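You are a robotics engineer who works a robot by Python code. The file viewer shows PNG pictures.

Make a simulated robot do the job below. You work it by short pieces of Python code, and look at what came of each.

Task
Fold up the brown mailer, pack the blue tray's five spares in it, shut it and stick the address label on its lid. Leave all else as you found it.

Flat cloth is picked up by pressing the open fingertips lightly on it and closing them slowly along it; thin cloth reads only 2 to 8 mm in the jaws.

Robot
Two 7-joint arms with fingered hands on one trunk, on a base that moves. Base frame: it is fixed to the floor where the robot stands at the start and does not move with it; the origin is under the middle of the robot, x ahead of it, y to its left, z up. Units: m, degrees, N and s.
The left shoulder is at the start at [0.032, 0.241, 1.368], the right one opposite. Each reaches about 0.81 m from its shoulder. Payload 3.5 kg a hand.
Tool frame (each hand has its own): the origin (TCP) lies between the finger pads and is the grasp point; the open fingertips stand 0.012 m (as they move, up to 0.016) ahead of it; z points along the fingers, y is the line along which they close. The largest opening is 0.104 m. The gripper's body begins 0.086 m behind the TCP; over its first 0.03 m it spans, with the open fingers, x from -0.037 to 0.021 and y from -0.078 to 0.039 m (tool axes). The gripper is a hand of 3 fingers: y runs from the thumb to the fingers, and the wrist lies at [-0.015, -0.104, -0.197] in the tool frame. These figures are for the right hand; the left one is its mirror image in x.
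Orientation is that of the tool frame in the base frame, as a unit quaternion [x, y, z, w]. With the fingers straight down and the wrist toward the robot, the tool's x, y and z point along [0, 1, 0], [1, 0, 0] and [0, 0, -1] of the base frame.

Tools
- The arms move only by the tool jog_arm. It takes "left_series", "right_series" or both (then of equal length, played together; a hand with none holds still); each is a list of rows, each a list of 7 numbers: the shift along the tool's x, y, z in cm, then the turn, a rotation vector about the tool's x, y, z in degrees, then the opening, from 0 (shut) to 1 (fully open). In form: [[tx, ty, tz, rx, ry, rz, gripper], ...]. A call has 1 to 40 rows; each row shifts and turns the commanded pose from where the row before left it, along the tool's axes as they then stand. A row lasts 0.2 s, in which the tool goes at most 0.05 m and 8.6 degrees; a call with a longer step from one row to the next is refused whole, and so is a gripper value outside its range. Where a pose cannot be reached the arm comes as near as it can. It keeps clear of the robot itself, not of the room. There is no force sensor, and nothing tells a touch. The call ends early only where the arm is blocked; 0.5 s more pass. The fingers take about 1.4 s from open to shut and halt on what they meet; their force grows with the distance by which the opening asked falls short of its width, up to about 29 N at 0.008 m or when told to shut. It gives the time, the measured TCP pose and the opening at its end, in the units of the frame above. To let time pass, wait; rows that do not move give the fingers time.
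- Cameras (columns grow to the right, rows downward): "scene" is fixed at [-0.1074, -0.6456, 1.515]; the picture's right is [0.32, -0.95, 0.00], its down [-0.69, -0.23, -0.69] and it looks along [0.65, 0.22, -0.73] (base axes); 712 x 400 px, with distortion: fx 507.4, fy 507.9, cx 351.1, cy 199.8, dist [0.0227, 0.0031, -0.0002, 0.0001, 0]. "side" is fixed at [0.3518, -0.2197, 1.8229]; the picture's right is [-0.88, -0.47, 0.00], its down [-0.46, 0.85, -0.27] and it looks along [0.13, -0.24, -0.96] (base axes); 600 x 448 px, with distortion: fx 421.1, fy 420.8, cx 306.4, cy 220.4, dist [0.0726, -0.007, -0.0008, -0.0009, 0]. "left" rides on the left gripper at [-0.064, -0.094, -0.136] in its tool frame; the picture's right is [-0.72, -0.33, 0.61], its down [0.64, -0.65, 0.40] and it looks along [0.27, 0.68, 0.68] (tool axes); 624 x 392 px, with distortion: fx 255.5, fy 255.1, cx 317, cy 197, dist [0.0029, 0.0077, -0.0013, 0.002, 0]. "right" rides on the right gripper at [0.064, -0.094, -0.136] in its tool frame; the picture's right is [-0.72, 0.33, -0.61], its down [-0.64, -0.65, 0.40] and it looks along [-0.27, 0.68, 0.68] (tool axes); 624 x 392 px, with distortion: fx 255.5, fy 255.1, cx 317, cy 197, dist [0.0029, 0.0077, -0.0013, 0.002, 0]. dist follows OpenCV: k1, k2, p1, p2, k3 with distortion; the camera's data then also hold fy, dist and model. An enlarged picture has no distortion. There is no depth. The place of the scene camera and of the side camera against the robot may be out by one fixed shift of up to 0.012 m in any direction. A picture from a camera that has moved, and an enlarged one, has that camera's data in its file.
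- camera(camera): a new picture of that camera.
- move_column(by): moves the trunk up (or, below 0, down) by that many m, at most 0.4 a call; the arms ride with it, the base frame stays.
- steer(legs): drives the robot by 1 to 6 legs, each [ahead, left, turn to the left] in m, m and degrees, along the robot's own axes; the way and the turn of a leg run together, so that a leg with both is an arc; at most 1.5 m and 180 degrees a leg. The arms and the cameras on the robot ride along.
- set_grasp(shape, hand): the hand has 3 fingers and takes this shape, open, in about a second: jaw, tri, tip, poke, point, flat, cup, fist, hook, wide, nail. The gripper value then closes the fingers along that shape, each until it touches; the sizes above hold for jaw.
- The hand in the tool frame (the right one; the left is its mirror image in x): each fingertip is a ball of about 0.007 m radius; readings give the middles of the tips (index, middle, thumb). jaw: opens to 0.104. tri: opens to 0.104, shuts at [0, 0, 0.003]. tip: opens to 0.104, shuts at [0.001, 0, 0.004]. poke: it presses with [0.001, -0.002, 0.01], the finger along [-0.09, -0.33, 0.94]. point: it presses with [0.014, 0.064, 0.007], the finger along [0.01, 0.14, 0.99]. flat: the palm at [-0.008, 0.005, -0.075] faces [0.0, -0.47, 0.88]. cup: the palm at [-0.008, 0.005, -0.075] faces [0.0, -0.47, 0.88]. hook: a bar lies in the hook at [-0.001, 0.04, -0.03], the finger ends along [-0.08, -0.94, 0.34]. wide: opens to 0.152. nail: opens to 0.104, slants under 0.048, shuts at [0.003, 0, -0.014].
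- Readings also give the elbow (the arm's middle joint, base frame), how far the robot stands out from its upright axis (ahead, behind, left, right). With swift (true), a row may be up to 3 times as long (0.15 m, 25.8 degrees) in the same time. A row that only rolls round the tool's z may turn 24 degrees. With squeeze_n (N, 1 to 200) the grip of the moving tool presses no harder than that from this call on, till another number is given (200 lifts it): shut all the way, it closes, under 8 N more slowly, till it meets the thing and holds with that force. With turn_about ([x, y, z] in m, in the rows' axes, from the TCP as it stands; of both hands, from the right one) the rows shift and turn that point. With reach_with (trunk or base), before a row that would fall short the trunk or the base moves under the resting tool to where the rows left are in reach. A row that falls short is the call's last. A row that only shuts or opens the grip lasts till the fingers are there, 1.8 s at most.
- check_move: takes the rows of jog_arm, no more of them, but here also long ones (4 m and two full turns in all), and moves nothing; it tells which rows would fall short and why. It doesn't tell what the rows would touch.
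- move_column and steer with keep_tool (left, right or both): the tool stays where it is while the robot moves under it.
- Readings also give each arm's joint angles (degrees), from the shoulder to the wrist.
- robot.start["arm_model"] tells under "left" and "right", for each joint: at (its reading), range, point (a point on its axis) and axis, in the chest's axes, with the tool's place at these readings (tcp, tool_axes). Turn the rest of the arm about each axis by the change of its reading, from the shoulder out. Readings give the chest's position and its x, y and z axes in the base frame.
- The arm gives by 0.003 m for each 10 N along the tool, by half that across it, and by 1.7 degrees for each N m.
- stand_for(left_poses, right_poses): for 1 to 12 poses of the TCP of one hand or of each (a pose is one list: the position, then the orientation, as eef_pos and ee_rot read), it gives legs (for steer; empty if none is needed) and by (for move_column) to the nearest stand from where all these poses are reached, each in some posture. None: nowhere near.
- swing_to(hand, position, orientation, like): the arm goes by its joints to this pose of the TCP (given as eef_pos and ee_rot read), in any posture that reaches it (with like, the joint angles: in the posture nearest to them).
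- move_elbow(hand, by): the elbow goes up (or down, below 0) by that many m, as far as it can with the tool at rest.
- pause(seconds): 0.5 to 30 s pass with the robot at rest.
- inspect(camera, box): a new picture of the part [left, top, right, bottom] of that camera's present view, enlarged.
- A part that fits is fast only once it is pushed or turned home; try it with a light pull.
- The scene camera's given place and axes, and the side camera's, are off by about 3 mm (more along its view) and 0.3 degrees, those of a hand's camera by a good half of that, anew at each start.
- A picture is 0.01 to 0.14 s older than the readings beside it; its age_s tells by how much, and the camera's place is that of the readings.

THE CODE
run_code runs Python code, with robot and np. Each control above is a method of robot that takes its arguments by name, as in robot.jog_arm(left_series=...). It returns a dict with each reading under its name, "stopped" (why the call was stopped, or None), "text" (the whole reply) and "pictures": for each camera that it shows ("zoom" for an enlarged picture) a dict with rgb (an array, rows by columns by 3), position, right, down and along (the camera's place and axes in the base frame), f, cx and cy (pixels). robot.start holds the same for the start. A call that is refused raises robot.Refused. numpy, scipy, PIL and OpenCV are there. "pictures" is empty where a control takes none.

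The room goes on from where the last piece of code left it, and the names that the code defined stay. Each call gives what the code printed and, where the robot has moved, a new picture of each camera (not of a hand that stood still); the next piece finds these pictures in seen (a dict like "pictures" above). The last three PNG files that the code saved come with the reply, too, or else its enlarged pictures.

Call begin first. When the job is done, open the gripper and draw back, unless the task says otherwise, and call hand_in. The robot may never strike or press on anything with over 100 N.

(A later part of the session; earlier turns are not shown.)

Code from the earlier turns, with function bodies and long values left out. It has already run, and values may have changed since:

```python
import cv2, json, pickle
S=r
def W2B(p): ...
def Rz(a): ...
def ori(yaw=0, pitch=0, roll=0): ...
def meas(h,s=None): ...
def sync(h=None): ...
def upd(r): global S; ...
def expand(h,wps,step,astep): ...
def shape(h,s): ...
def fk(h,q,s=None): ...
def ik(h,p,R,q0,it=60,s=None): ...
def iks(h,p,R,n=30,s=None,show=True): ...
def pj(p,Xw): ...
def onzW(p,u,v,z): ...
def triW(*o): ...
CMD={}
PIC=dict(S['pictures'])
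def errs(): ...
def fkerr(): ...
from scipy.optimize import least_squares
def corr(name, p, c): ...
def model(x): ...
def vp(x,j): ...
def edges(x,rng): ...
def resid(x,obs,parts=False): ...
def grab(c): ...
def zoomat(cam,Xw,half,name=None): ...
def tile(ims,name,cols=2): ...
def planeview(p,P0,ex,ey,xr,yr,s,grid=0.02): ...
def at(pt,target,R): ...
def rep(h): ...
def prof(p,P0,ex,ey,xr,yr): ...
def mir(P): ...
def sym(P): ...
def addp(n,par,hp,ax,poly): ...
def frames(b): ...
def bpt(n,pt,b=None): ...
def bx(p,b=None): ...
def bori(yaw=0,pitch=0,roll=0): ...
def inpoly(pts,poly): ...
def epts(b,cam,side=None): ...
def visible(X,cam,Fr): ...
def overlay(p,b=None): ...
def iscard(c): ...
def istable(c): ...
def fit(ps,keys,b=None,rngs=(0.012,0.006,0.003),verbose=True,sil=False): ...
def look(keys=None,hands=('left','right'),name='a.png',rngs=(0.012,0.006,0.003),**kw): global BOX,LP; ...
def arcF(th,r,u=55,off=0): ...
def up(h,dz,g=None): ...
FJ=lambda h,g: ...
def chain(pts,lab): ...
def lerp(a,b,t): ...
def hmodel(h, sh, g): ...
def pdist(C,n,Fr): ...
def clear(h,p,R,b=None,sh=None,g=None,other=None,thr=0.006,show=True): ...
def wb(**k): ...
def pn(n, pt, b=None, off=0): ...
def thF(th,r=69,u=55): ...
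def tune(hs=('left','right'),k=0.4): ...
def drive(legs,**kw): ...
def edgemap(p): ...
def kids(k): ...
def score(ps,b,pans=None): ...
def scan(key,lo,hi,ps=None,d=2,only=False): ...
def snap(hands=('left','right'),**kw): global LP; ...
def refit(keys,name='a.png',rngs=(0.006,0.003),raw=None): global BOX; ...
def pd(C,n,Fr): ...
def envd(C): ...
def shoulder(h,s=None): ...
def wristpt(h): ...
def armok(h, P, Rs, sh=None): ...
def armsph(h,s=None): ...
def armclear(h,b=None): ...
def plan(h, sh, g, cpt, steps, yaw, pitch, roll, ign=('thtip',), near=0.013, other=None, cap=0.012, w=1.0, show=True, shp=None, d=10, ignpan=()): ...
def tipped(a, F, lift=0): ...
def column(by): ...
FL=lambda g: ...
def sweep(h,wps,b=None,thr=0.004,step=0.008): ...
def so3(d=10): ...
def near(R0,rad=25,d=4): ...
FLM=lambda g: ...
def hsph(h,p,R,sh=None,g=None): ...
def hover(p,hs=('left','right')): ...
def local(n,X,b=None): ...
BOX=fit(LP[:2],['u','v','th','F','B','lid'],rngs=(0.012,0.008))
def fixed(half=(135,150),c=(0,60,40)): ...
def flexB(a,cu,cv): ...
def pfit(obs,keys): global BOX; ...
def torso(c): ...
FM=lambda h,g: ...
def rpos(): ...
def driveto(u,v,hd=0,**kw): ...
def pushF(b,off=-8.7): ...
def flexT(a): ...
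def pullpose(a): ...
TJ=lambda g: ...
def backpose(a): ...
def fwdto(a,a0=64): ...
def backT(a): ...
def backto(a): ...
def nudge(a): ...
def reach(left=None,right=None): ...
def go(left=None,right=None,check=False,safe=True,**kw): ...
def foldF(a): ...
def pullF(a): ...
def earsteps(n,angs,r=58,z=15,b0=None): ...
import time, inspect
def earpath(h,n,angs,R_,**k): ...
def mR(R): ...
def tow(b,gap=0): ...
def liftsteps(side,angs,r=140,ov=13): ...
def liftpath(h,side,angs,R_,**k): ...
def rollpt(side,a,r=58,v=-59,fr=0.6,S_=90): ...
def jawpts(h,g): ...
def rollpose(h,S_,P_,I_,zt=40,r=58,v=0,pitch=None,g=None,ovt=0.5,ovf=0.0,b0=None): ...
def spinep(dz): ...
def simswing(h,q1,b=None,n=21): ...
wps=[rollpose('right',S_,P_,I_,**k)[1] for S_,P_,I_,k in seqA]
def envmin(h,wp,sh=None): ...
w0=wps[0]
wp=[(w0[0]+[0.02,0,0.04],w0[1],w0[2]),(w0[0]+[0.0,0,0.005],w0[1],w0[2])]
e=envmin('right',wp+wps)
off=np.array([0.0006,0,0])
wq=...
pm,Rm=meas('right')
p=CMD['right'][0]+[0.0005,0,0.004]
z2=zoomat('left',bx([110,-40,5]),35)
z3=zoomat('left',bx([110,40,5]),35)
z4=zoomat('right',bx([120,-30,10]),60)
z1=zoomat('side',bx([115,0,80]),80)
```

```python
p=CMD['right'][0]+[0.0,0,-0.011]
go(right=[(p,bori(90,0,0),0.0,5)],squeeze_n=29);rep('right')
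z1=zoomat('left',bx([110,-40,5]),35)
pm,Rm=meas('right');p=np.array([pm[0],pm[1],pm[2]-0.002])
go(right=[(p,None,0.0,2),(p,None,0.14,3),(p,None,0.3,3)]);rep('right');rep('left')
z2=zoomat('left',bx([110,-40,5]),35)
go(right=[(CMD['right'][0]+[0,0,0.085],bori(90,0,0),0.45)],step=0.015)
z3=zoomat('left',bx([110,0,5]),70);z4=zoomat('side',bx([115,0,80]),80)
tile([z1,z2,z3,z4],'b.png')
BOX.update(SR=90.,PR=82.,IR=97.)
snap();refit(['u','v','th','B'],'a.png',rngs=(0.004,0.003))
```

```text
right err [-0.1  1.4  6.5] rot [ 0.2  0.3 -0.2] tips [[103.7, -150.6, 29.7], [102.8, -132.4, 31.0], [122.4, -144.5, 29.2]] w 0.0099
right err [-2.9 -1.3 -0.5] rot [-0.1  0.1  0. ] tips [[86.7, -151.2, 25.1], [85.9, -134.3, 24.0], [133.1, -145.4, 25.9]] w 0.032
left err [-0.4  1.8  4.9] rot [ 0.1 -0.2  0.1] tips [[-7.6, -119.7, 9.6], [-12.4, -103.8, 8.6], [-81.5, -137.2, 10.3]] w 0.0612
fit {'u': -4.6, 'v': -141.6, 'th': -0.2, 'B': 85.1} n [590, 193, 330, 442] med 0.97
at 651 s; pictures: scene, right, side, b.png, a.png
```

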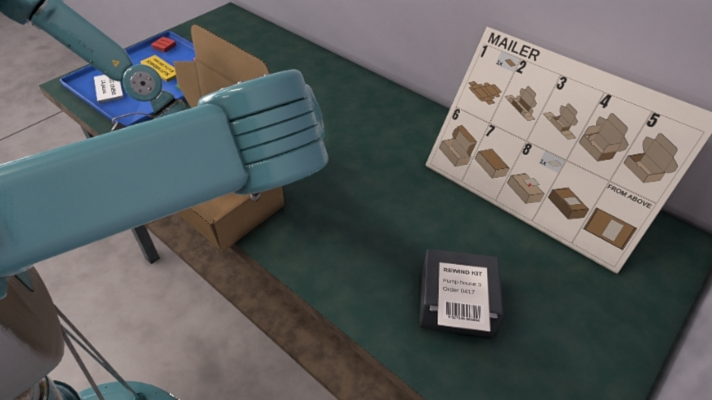

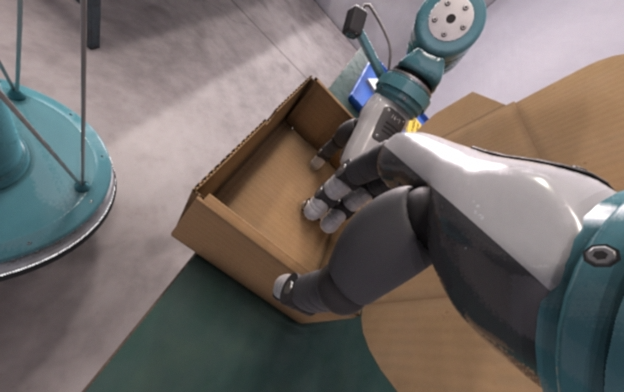

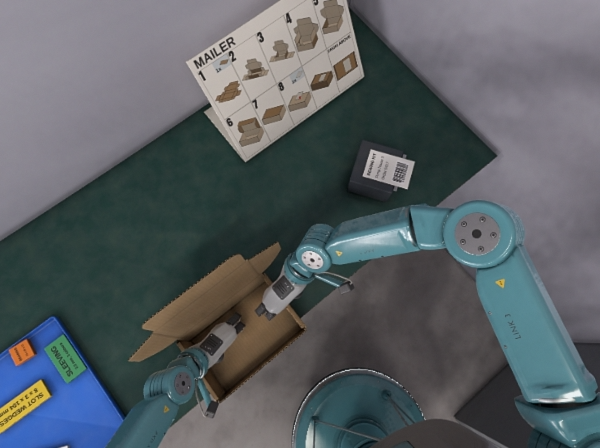

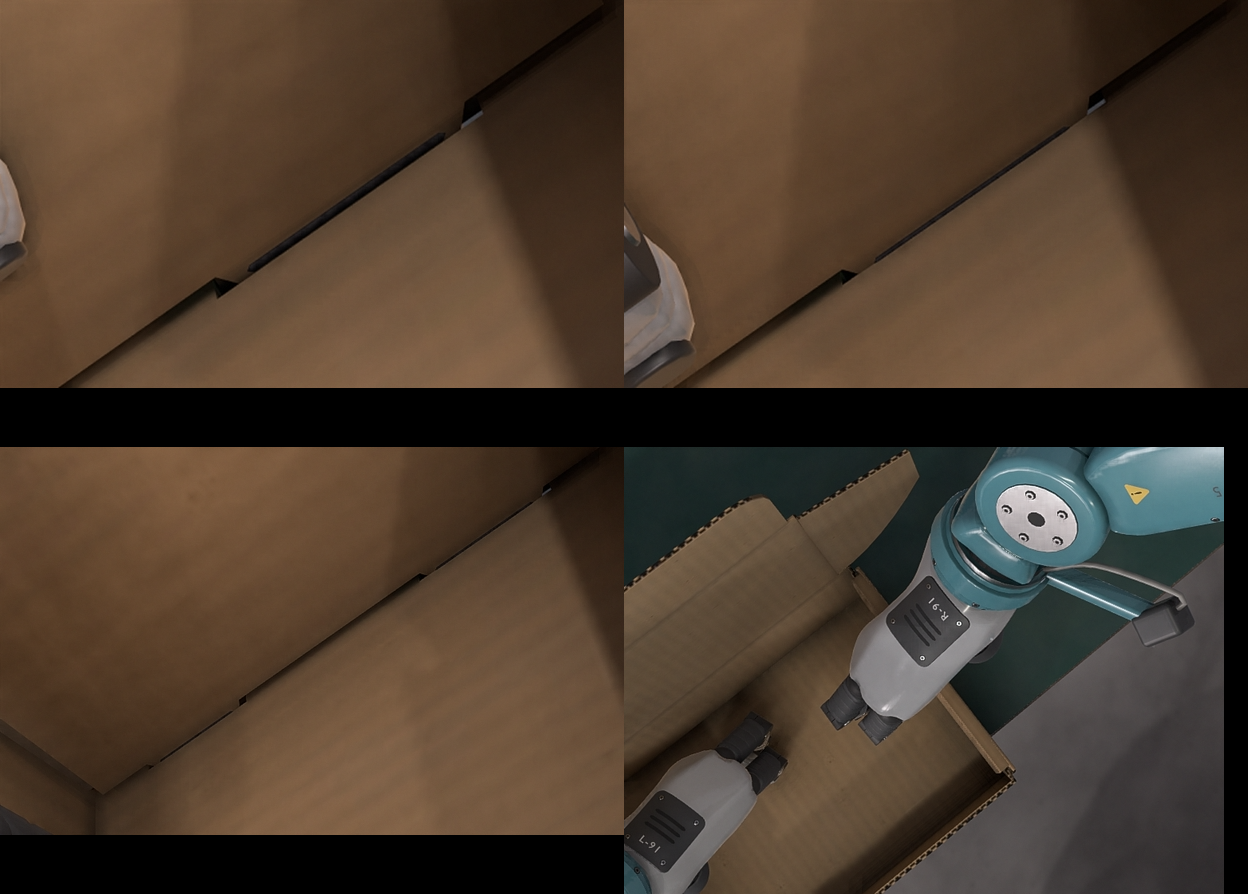

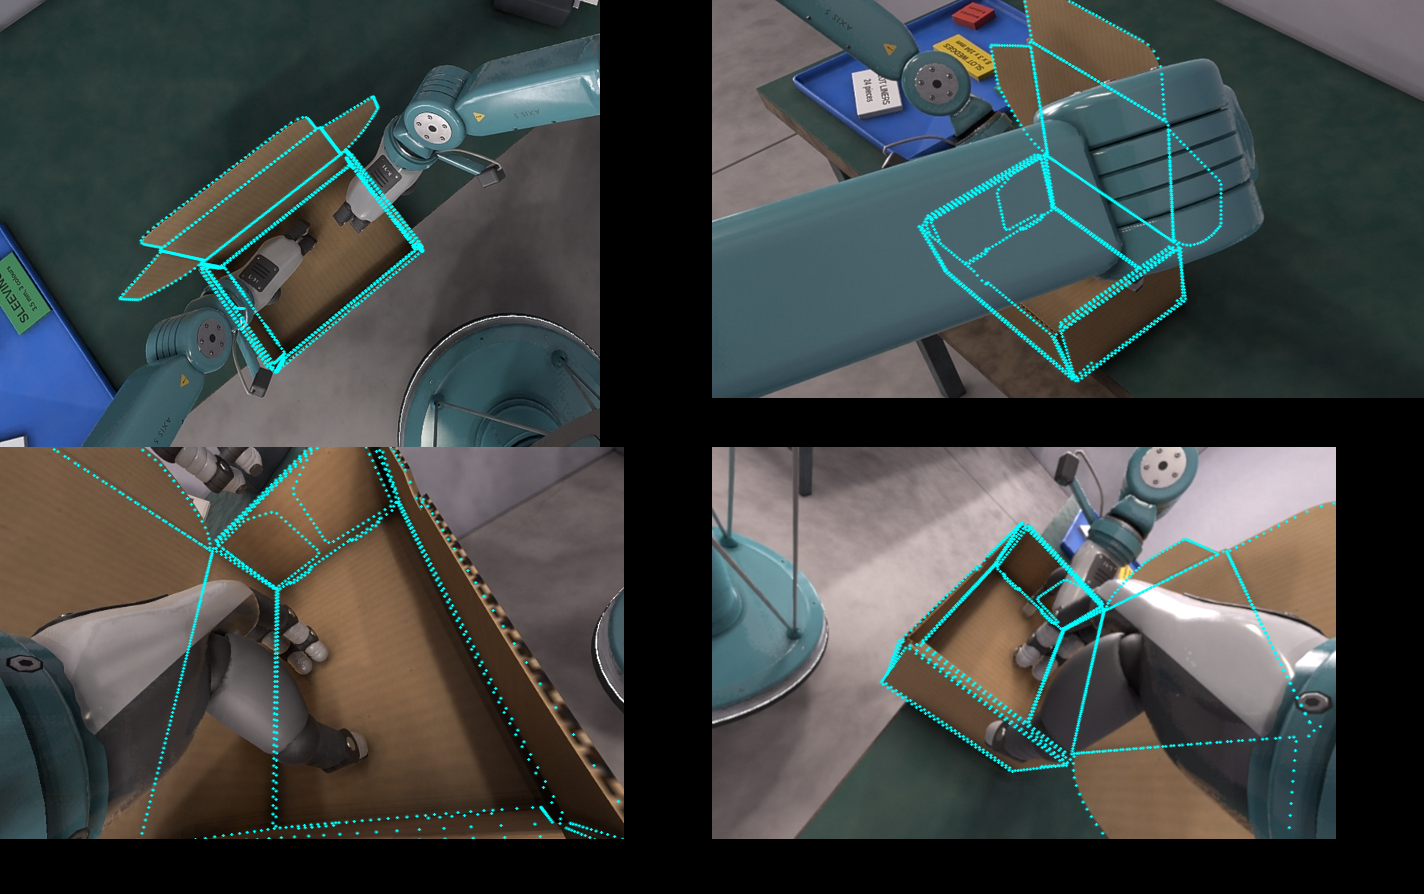

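```python
Rn=bori(90,0);f,t=jawpts('right',0.45)
def spinep(dz,su=1,h='right',uu=115.8): return at(jawpts(h,0.45)[0],bx([su*uu,0,84.5+7+dz]),bori(su*90,0))
go(right=[(spinep(6),Rn,0.45)],step=0.015);tune('right');rep('right')
go(right=[(spinep(-6),Rn,0.45)],step=0.003);rep('right')
zs_=[zoomat('left',bx([110,-40,5]),25)]
go(right=[(spinep(-11.5),Rn,0.45)],step=0.003);rep('right')
zs_+=[zoomat('left',bx([110,-40,5]),25),zoomat('right',bx([115,-10,85]),45)]
go(right=[(CMD['right'][0]+[0,0,0.035],Rn,0.45)],step=0.005)
zs_+=[zoomat('left',bx([110,-40,5]),25)]
tile(zs_,'b.png')
```

```text
right err [-0.2  0.4 -1.1] rot [-0.1  0.1  0. ] tips [[110.7, -149.5, 95.4], [110.8, -133.5, 95.1], [172.2, -143.6, 96.1]] w 0.0467
right err [-1.3  0.5  4.8] rot [-0.   0.7 -0.1] tips [[111.6, -149.7, 90.3], [109.8, -133.5, 90.1], [171.1, -143.8, 90.4]] w 0.0463
right err [-1.5  0.7 10.2] rot [-0.   1.2 -0.1] tips [[109.9, -150.0, 90.2], [109.3, -132.8, 91.1], [172.3, -143.9, 89.9]] w 0.0467
at 656 s; pictures: scene, right, side, b.png
```

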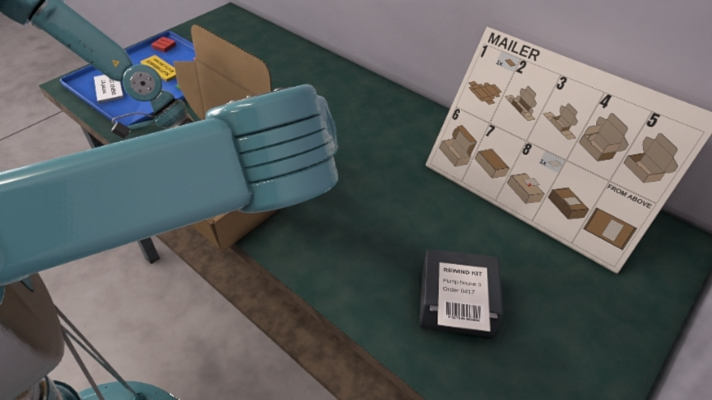

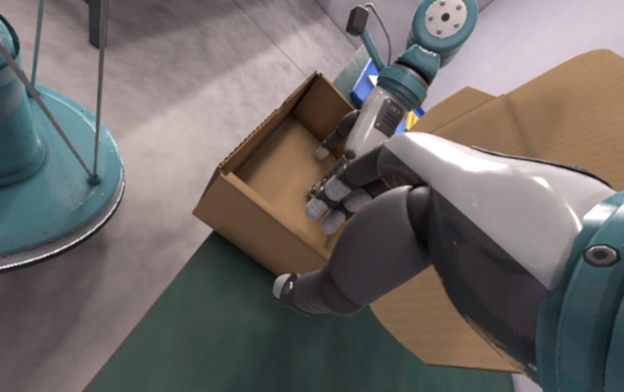

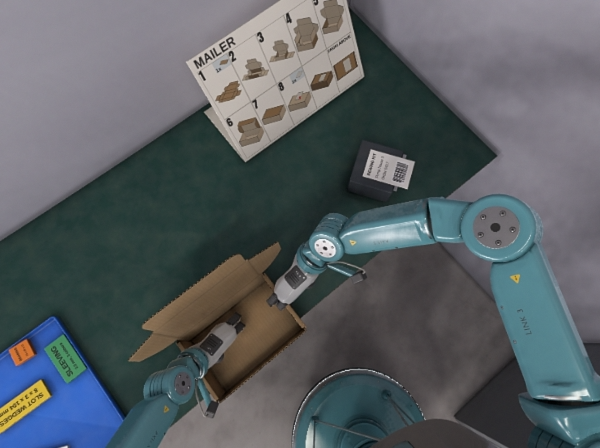

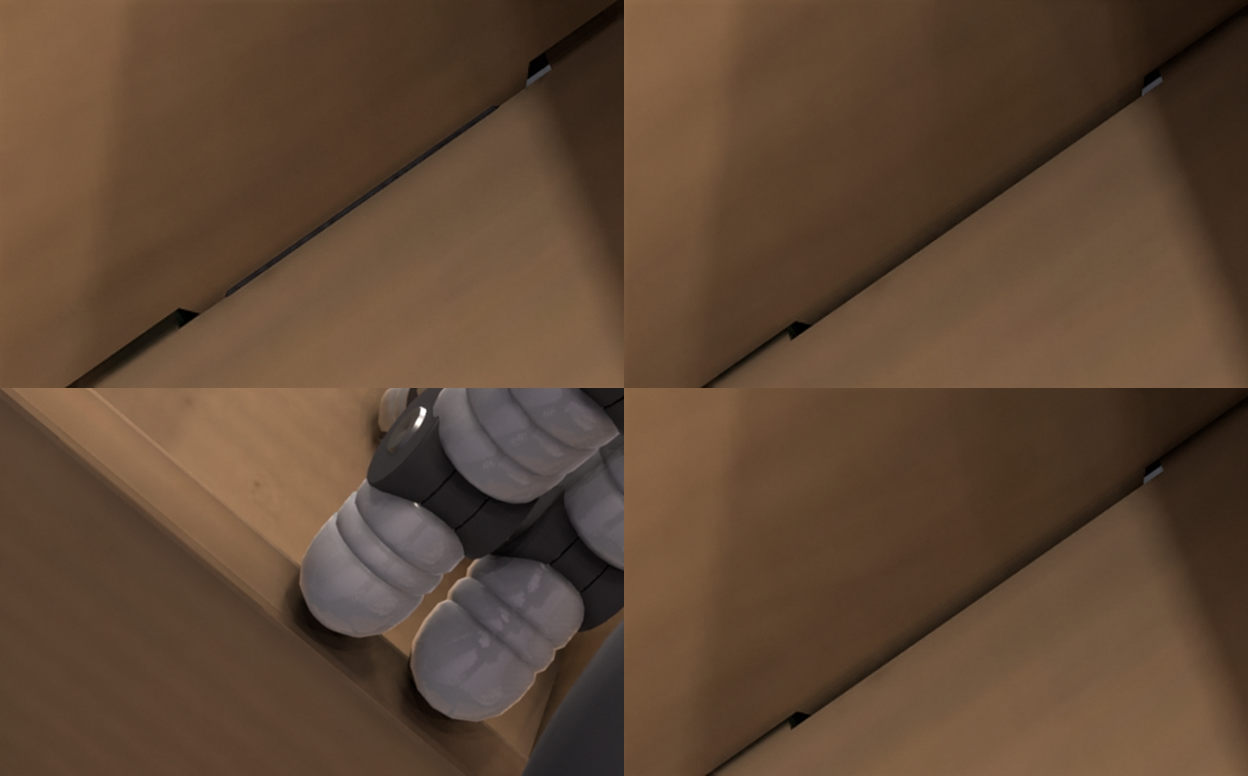

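```python
BOX.update(PR=88.,IR=91.)
wr=[(np.array([0.25,-0.2,0.16]),ori(60,15,0),0.6)]
sweep('right',wr,thr=0.01)
Rt=bori(-25,0);g=0.8
c,r_,l=hmodel('left','jaw',g);ks=[i for i in range(len(l)) if l[i][:2] in('md','ix')]
k=ks[int(np.argmax((c[ks]@Rt.T)[:,1]+r_[ks]))];print(l[k],c[k],r_[k])
def pushB(b,gap=0):
    p=at(c[k],bx([0,76.4-1.5-r_[k]*1000+1.5-gap,0],b),Rt);p[2]=0.017;return p
wl=[up('left',0.012),(pushB(BOX,12),Rt,g)]
sweep('left',wl,thr=0.005)
go(left=wl,right=wr,step=0.015)
go(left=[(pushB(wb(v=-95)),Rt,g)],step=0.008);rep('left')
wl=[(CMD['left'][0]+[0,-0.015,0],None,g),(CMD['left'][0]+[0,-0.02,0.13],None,g)]
BOX['v']=-95
go(left=wl,step=0.02)
snap();refit(['u','v','th','B'],'a.png',rngs=(0.008,0.004))
```

```text
sweep {}
md1 [ 0.014   0.0565 -0.0349] 0.0085
sweep {('floor', 'th'): (3.5, [-44, -127, 14]), ('floor', 'ix'): (2.0, [-44, -127, 14]), ('floor', 'md'): (1.5, [-44, -127, 14]), ('table', 'md'): (4.5, [-44, -127, 14])}
left err [-0.6  0.8 -0. ] rot [-0.2  0.2 -0.1] tips [[10.5, -41.1, 13.2], [-5.2, -34.4, 12.8], [-38.4, -128.5, 14.1]] w 0.0847
fit {'u': -0.7, 'v': -95.2, 'th': 3.5, 'B': 85.3} n [460, 464, 359, 447] med 1.45
at 663 s; pictures: scene, right, left, side, a.png
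```

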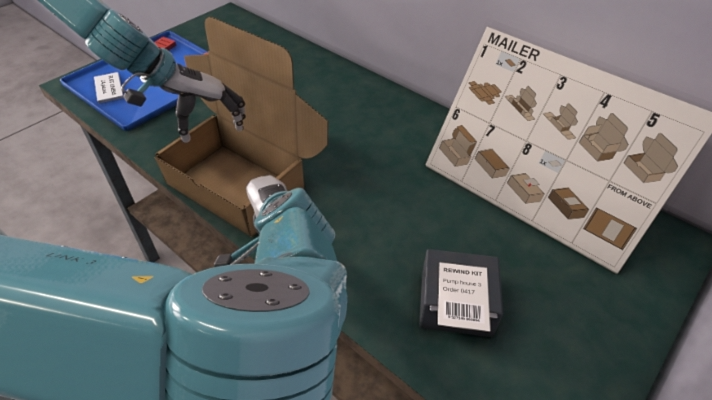

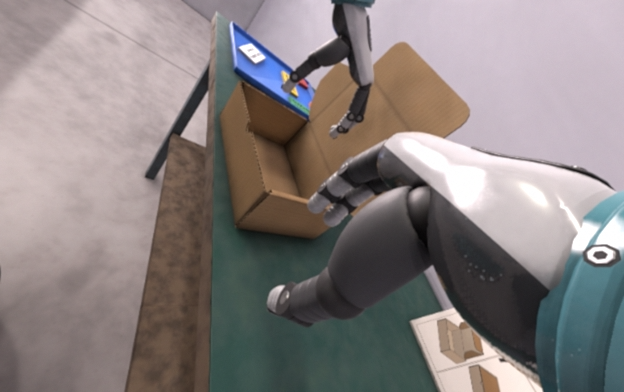

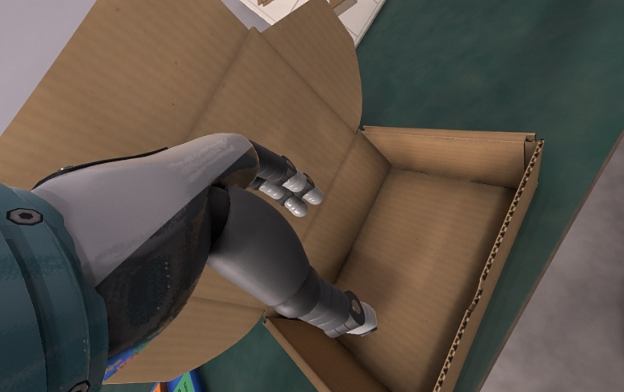

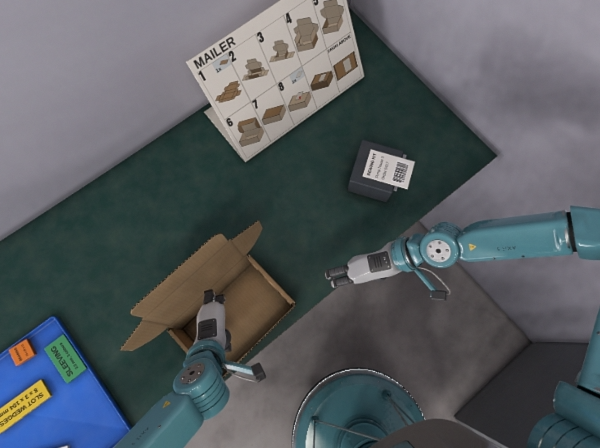

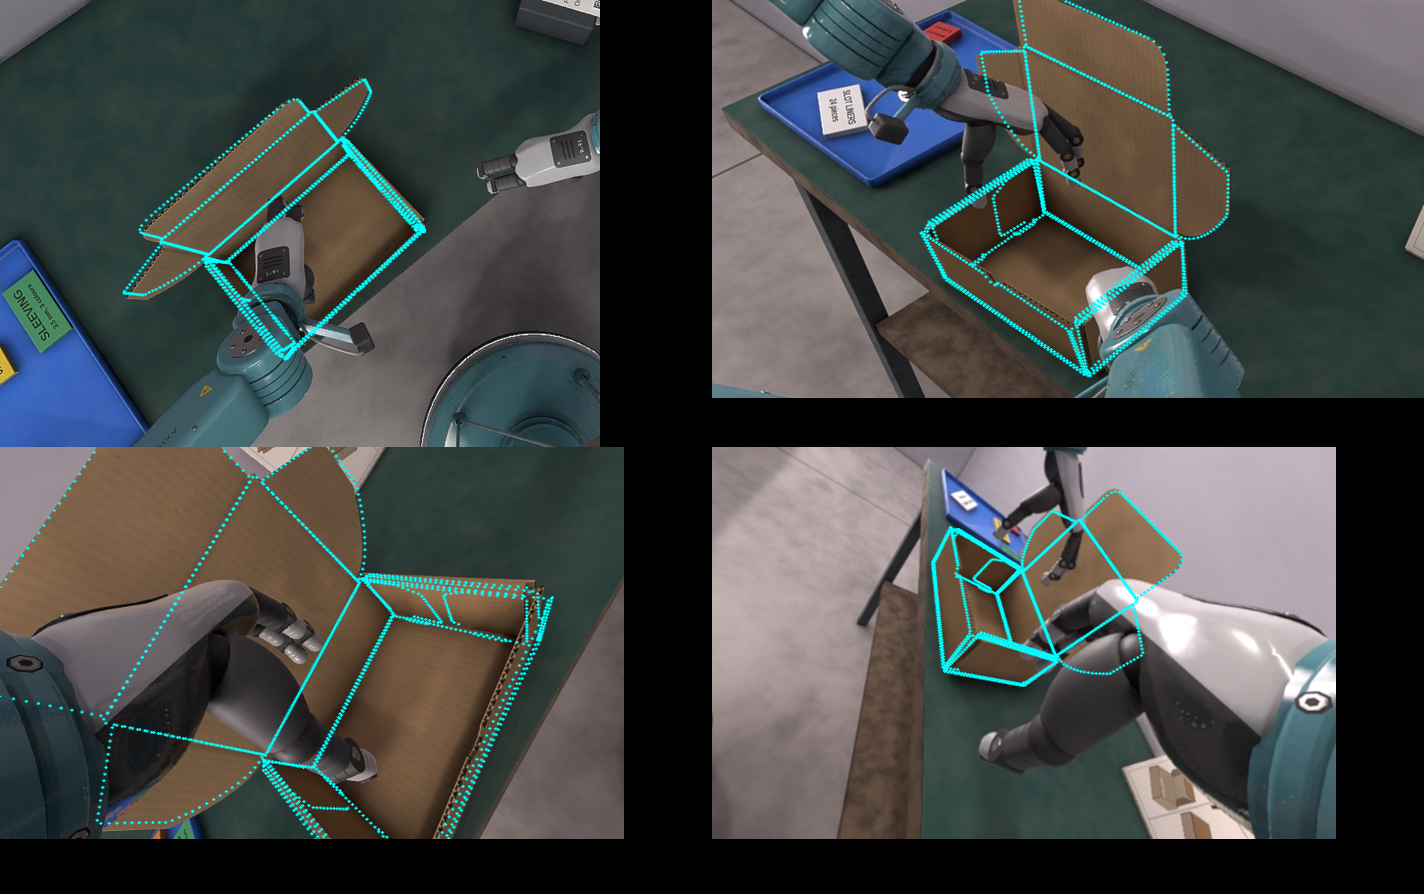

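```python
BOX.update(th=5.5,u=2.)
refit(['u','v','th','B'],'a.png',rngs=(0.008,0.006,0.004,0.003))
z1=zoomat('scene',np.array([-0.47,0.02,0.0]),130);z2=zoomat('side',np.array([-0.42,0.05,0.0]),130)
tile([z1,z2],'b.png')
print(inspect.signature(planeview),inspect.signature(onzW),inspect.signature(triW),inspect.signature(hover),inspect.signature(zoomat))
```

```text
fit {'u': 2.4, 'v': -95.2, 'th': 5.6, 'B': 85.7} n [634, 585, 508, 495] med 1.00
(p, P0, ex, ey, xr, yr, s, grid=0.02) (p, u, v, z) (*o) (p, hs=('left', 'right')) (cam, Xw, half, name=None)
at 663 s; pictures: a.png, b.png
```

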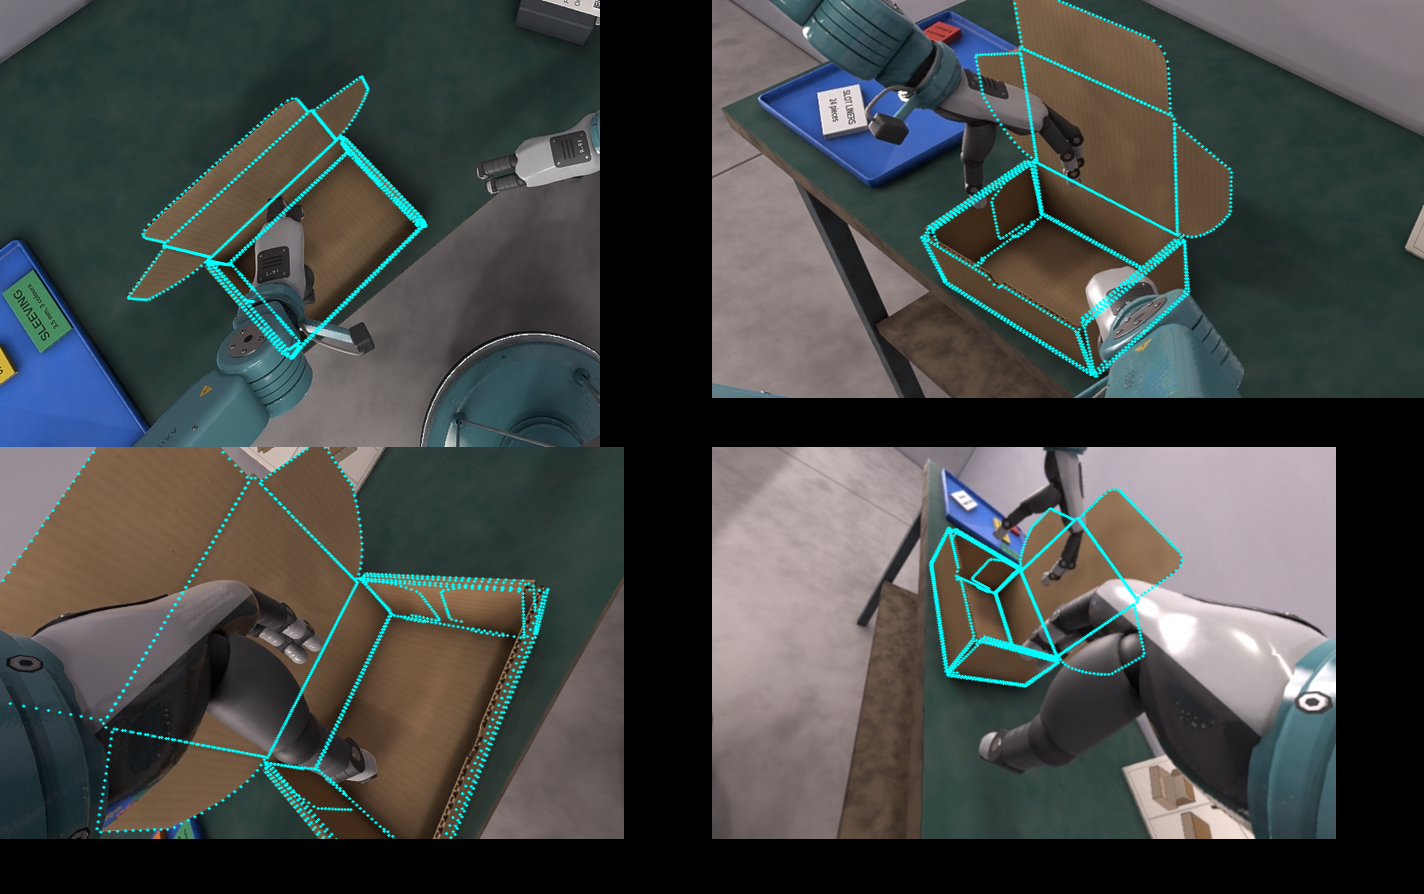

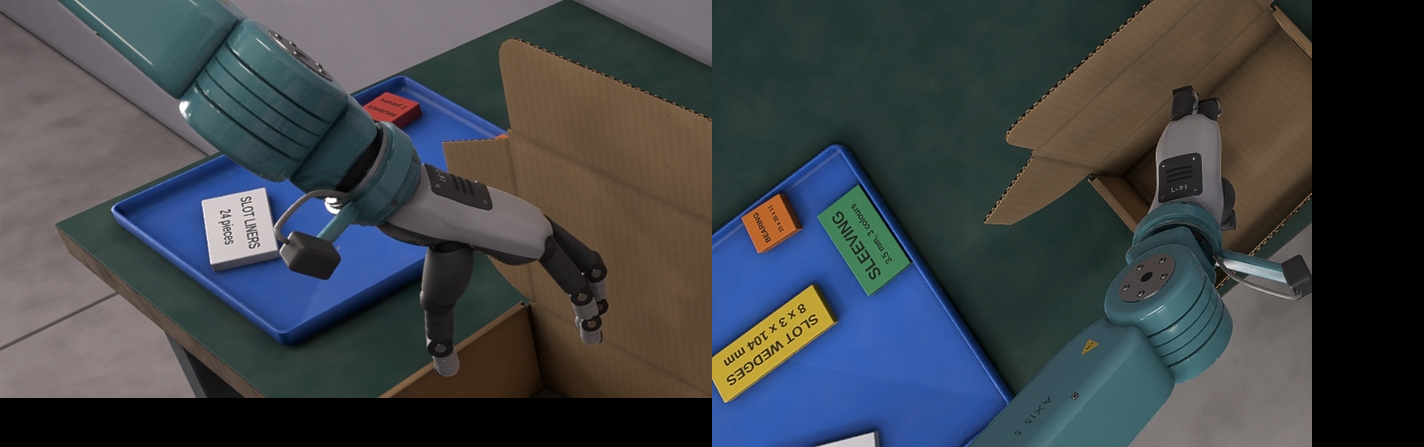

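```python
wl=[(np.array([-0.06,-0.17,0.17]),ori(-25,0,0),0.8),(np.array([-0.28,-0.16,0.17]),ori(-10,0,0),0.8)]
sweep('left',wl,thr=0.02)
go(left=wl,right=[(np.array([0.30,-0.27,0.16]),ori(30,15,0),0.6)],step=0.03)
driveto(-0.14,-0.53,0,keep_tool='left')
sync('right')
upd(robot.move_column(by=0.06,keep_tool='left'));sync('left');sync('right')
print(shoulder('left'),np.round(CMD['right'][0],3))
go(left=[(np.array([-0.36,-0.12,0.15]),ori(-10,0,0),1)])
PIC['t1']=zoomat('scene',np.array([-0.47,0.03,0.0]),115);PIC['t2']=zoomat('side',np.array([-0.42,0.07,0.0]),110);PIC['t3']=grab('left')
tile([PIC['t1'],PIC['t2'],PIC['t3']],'b.png')
```

```text
sweep {}
base [-140. -529.] -0.7239469911623218
[-0.38   -0.479   0.5185] [ 0.128 -0.18   0.221]
at 675 s; pictures: scene, right, left, side, b.png
```

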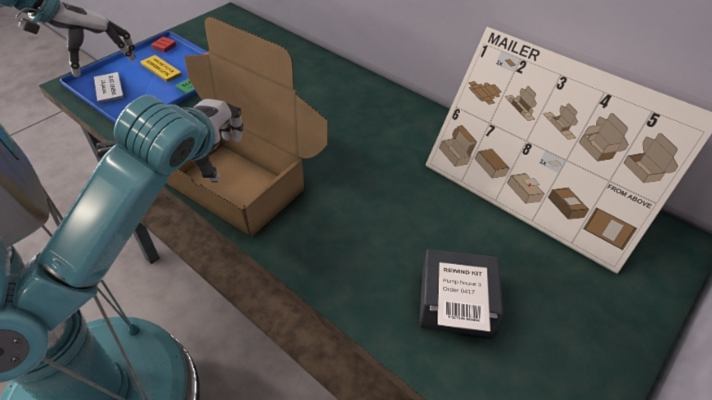

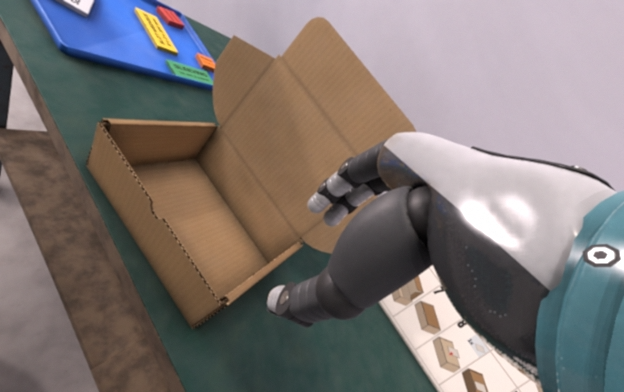

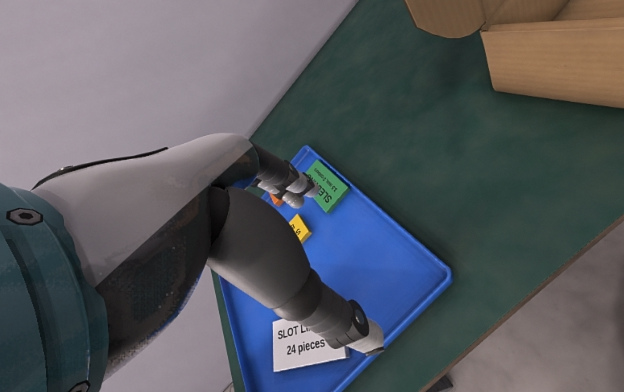

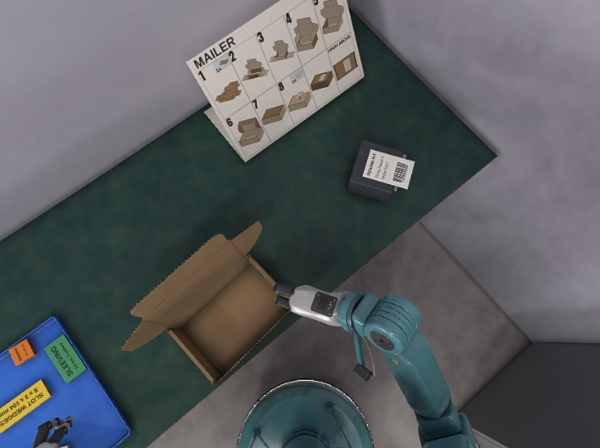

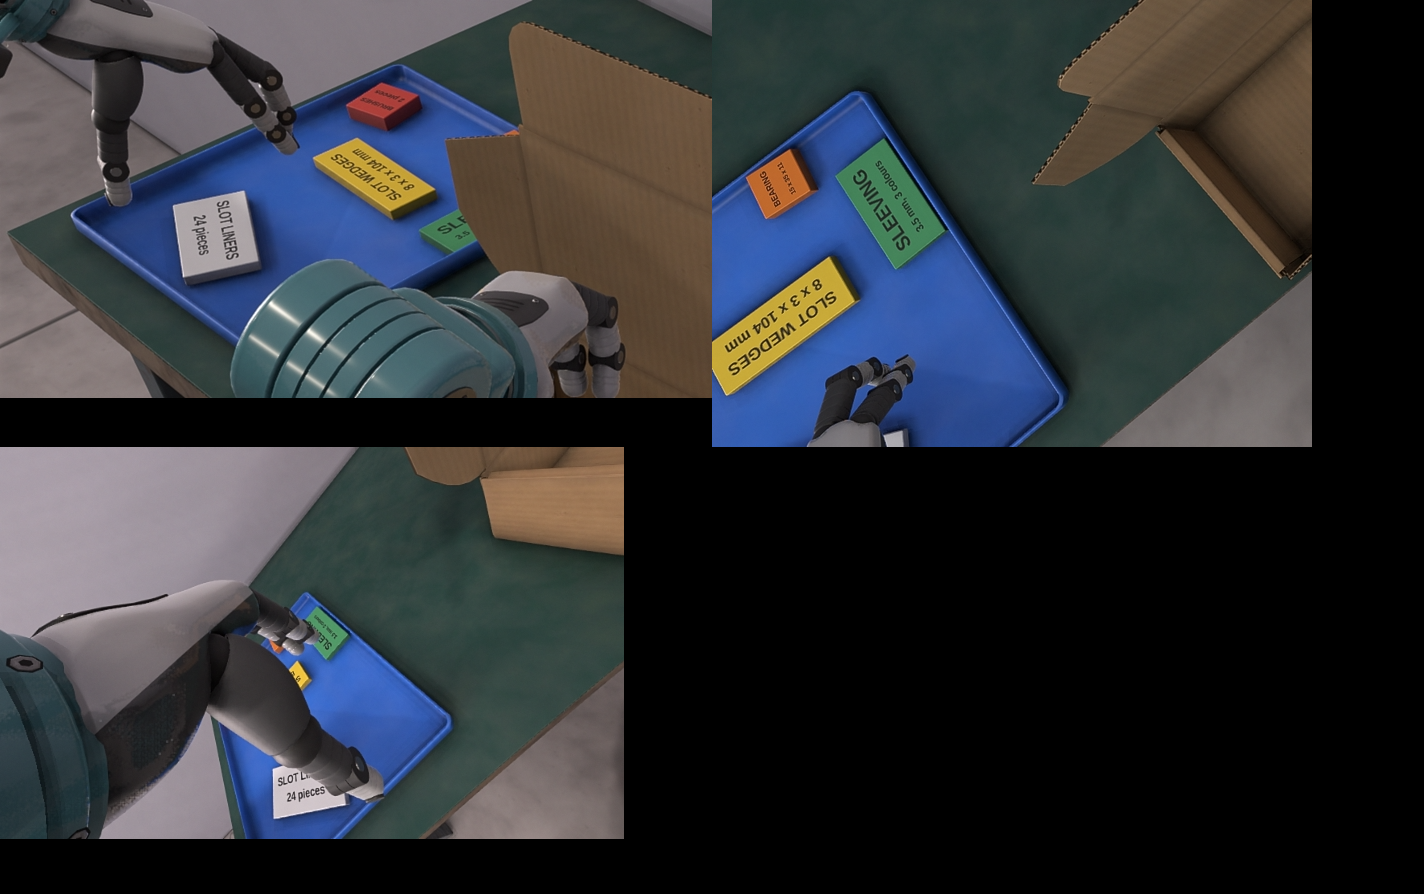

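```python
go(right=[(np.array([0.20,-0.30,0.18]),ori(25,15,0),0.6)],left=[(np.array([-0.62,-0.03,0.13]),ori(-10,0,0),1)],step=0.03)
PIC['t3']=grab('left');PIC['t3z']=zoomat('left',np.array([-0.47,0.08,0.01]),130)
PIC['t2']=zoomat('side',np.array([-0.42,0.07,0.0]),110)
go(left=[(np.array([-0.60,-0.16,0.13]),ori(-10,0,0),1)],step=0.03)
PIC['t4']=grab('left');PIC['t1']=zoomat('scene',np.array([-0.47,0.03,0.0]),115)
tile([PIC['t1'],PIC['t3'],PIC['t3z'],PIC['t4']],'b.png')
```

```text
at 681 s; pictures: scene, right, left, side, b.png
```

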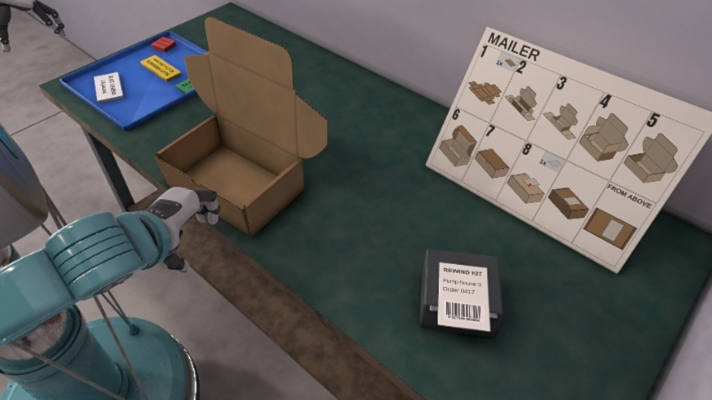

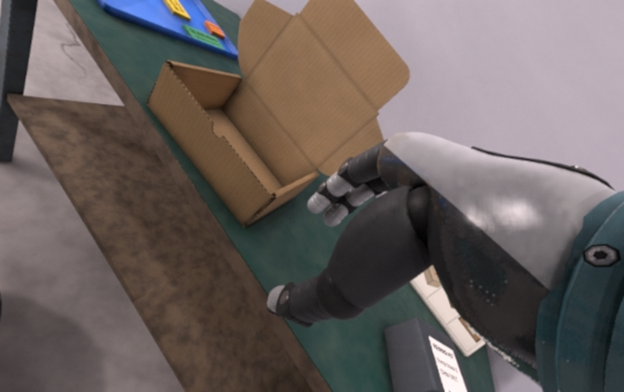

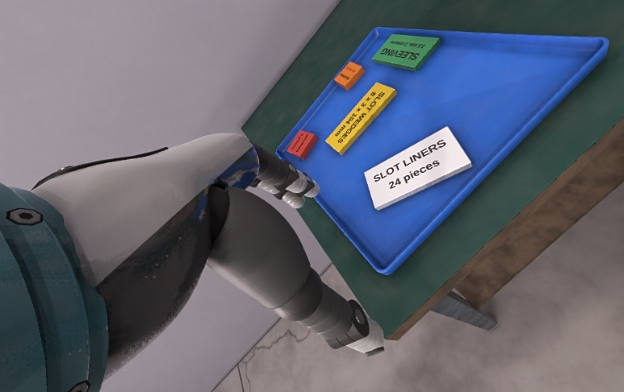

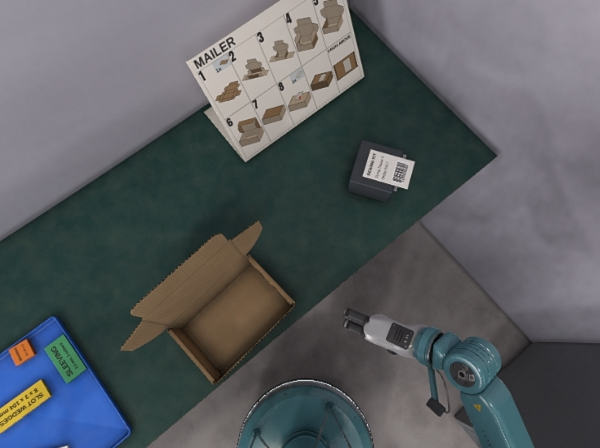

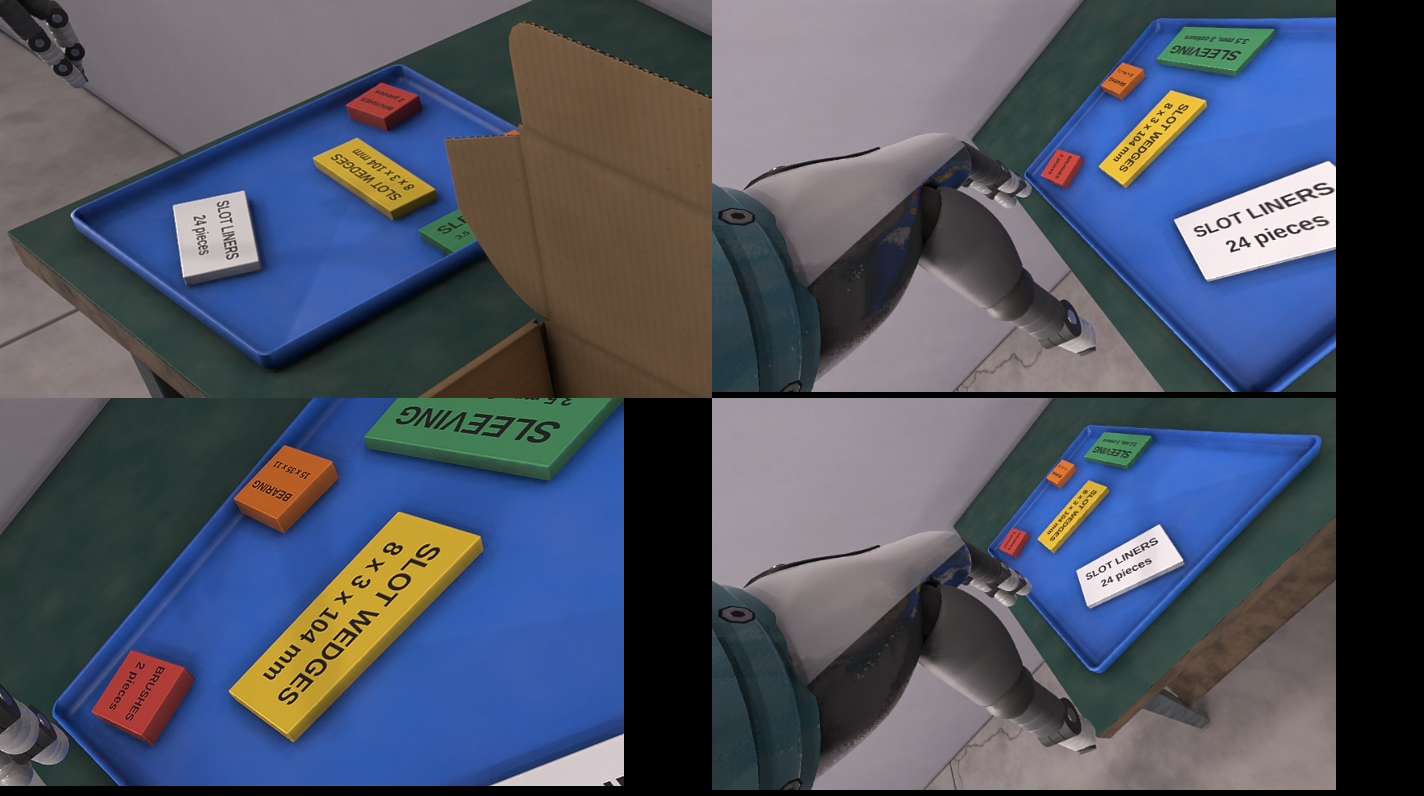

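```python
def cmask(p,col):
    hsv=cv2.cvtColor(p['rgb'],cv2.COLOR_RGB2HSV).astype(int);H,Sa,V=hsv[...,0],hsv[...,1],hsv[...,2]
    m={'green':(H>55)&(H<85)&(Sa>90)&(V>72),'yellow':(H>20)&(H<32)&(Sa>140)&(V>70),'orange':(H>7)&(H<16)&(Sa>175)&(V>80),'red':((H<5)|(H>174))&(Sa>130)&(V>60),'white':(Sa<60)&(V>85)}[col]
    return m.astype(np.uint8)
def cub(x):
    u,v,a,L,W,z0,z1=x;P=np.array([(i*L/2,j*W/2,z) for z in(z0,z1) for i,j in((-1,-1),(1,-1),(1,1),(-1,1))])
    return (P@Rz(a).T+[u,v,0])/1000
def contour(p,col,x):
    m=cv2.morphologyEx(cmask(p,col),cv2.MORPH_OPEN,np.ones((2,2),np.uint8),anchor=(0,0)) if False else cmask(p,col)
    xx=np.array(x,float);xx[3:5]+=26;roi=np.zeros_like(m);cv2.fillConvexPoly(roi,cv2.convexHull(pj(p,cub(xx)).astype(np.int32)),1)
    m=cv2.morphologyEx(m*roi,cv2.MORPH_OPEN,np.ones((3,3),np.uint8));m=cv2.morphologyEx(m,cv2.MORPH_CLOSE,np.ones((5,5),np.uint8))
    cs,_=cv2.findContours(m,cv2.RETR_EXTERNAL,cv2.CHAIN_APPROX_NONE)
    if not cs: return None
    c=max(cs,key=cv2.contourArea)[:,0].astype(float);H,Wd=m.shape
    hull=cv2.convexHull(c.astype(np.float32));c=np.array([q for q in c if abs(cv2.pointPolygonTest(hull,tuple(q),True))<1.2])
    return c[(c[:,0]>1)&(c[:,1]>1)&(c[:,0]<Wd-2)&(c[:,1]<H-2)]
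def fitcub(col,x0,ps,fix=()):
    x0=np.array(x0,float)
    for it in range(2):
        cs=[(p,contour(p,col,x0)) for p in ps];cs=[(p,c) for p,c in cs if c is not None and len(c)>15]
        def res(x):
            out=[(x-x0)*np.array([100 if i in fix else 0.05 for i in range(7)])]
            for p,c in cs:
                a=pj(p,cub(x));h=a[cv2.convexHull(a.astype(np.float32),returnPoints=False)[:,0]];d=np.roll(h,-1,0)-h;n=np.c_[d[:,1],-d[:,0]]/np.linalg.norm(d,axis=1)[:,None]
                if ((h.mean(0)-h[0])@n[0])>0: n=-n
                sd=((c[:,None]-h)*n).sum(2).max(1)+0.5;sc=p['f']/np.linalg.norm(W2B(cub(x).mean(0))-p['position'])/1000
                out.append(sd/sc*np.sqrt(100/len(c)))
            return np.concatenate(out)
        r=least_squares(res,x0,loss='cauchy',f_scale=1.0);x0=r.x
    print(col,np.round(x0,1),'views',len(cs),'med %.2f'%np.median(abs(r.fun)));return x0
def drawcubs(p,xs):
    im=np.ascontiguousarray(p['rgb'].copy())
    for x in xs:
        a=pj(p,cub(x))
        for i,j in [(4,5),(5,6),(6,7),(7,4),(0,4),(1,5),(2,6),(3,7)]: cv2.line(im,tuple((a[i]*8).astype(int)),tuple((a[j]*8).astype(int)),(255,0,255),1,cv2.LINE_AA,3)
    return im
p=PIC['t4'];tops={'green':[(372,56),(393,34),(440,37),(416,66)],'yellow':[(326,141),(378,83),(397,89),(340,152)],'white':[(364,174),(447,126),(471,162),(376,208)],'red':[(287,149),(303,130),(315,133),(301,155)],'orange':[(334,79),(349,62),(362,66),(347,85)]}
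IT={}
for col,q in tops.items():
    P=np.array([onzW(p,a,b,0.015) for a,b in q])*1000;e=P[1]-P[0];f=P[2]-P[1]
    if np.linalg.norm(f)>np.linalg.norm(e): e,f=f,e
    x0=[*P.mean(0)[:2],np.degrees(np.arctan2(e[1],e[0])),np.linalg.norm(e),np.linalg.norm(f),2,15]
    ps=[PIC[k] for k in (['t2'] if col in('green','orange','yellow') else [])+(['t1'] if col in('white','red','yellow') else [])+['t3','t4']+(['t3z'] if col!='white' else [])]
    IT[col]=fitcub(col,x0,ps)
tile([drawcubs(PIC[k],IT.values()) for k in('t1','t2','t3z','t3')],'b.png')
```

```text
green [-355.2   81.5  -88.8   96.9   46.8    2.9   11.6] views 4 med 0.56
yellow [-476.9   54.    -1.4  117.6   44.5    6.6   11.4] views 5 med 0.32
white [-499.4  -82.   -25.6  111.5   58.     4.5   10.7] views 3 med 0.31
red [-566.7  127.    13.    43.5   43.3    3.9   16.3] views 4 med 0.31
orange [-419.8  153.3  -94.    39.4   36.8    6.7   15.2] views 4 med 0.69
at 681 s; pictures: b.png
```

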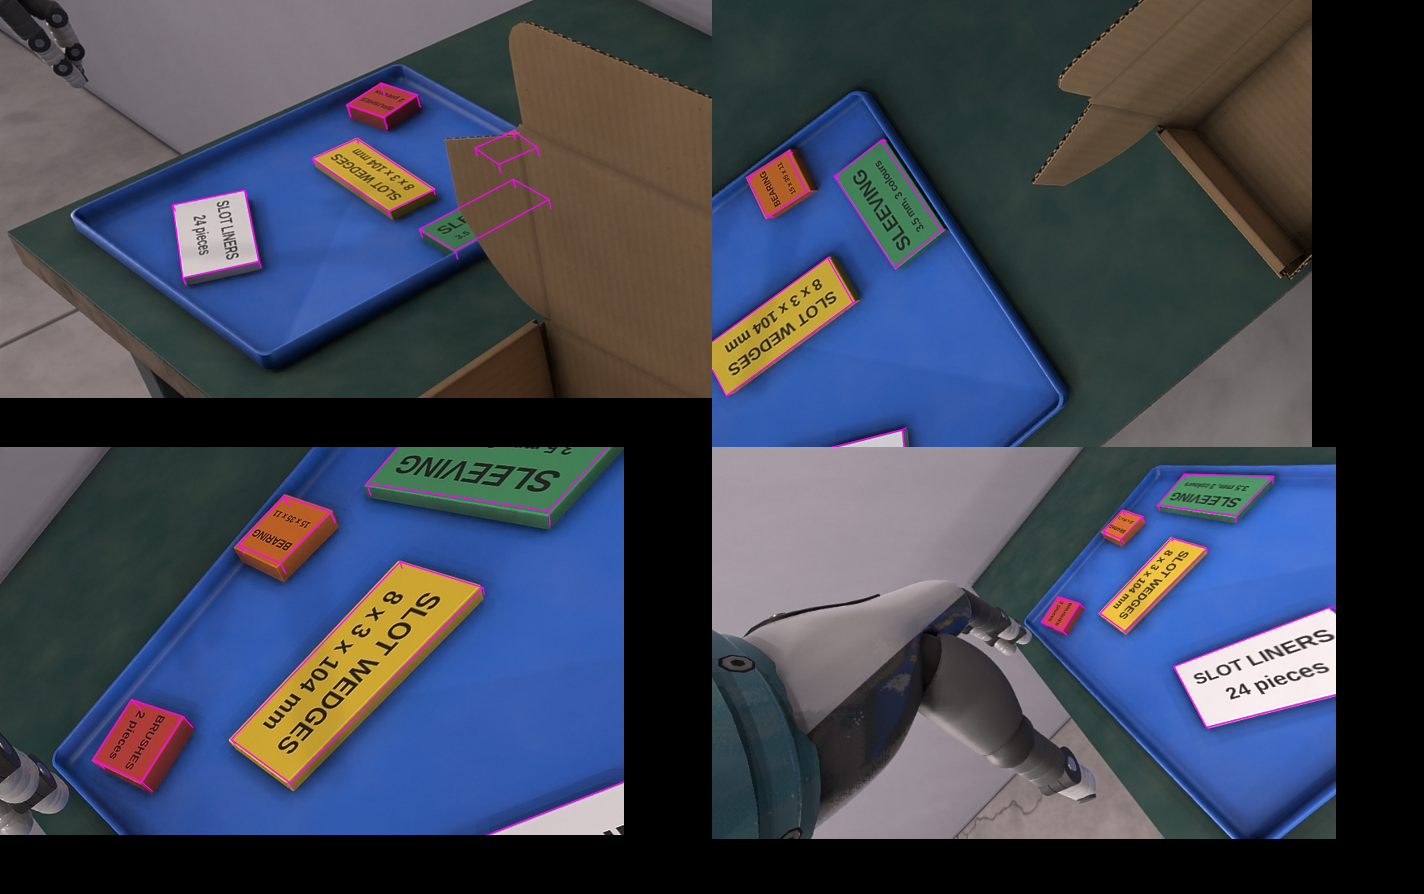

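```python
def ictr(col): return np.array([IT[col][0]/1000,IT[col][1]/1000,0])
Rg=ori(IT['white'][2],-1,0);c0=ictr('white');g=0.74
go(left=[(c0+[0,0,0.10],Rg,g),(c0+[0,0,0.03],Rg,g)],step=0.025);tune('left');rep('left')
for z in (0.016,0.013,0.011):
    go(left=[(c0+[0,0,z],Rg,g)],step=0.006);rep('left')
z1=zoomat('left',c0+[0,0,0.01],70);z2=zoomat('scene',c0+[0,0,0.01],55);tile([z1,z2],'b.png')
```

```text
left err [-0.4 -1.1  0.7] rot [-0.  -0.1 -0. ] tips [[-475.0, -45.2, 26.6], [-489.7, -37.5, 26.2], [-519.7, -125.6, 28.4]] w 0.0766
left err [ 0.  -0.3 -0.4] rot [-0.1  0.1 -0. ] tips [[-474.3, -43.7, 10.9], [-489.0, -36.0, 10.5], [-519.1, -124.0, 12.9]] w 0.0766
left err [0.6 0.  1.9] rot [ 0.  -0.  -0.2] tips [[-473.6, -43.4, 10.3], [-488.6, -36.5, 10.1], [-518.6, -123.6, 12.1]] w 0.0765
left err [0.9 0.6 3.6] rot [ 0.3 -0.2 -0.1] tips [[-473.4, -42.8, 10.3], [-488.4, -36.0, 10.1], [-518.3, -123.0, 11.5]] w 0.076
at 688 s; pictures: scene, left, side, b.png
```

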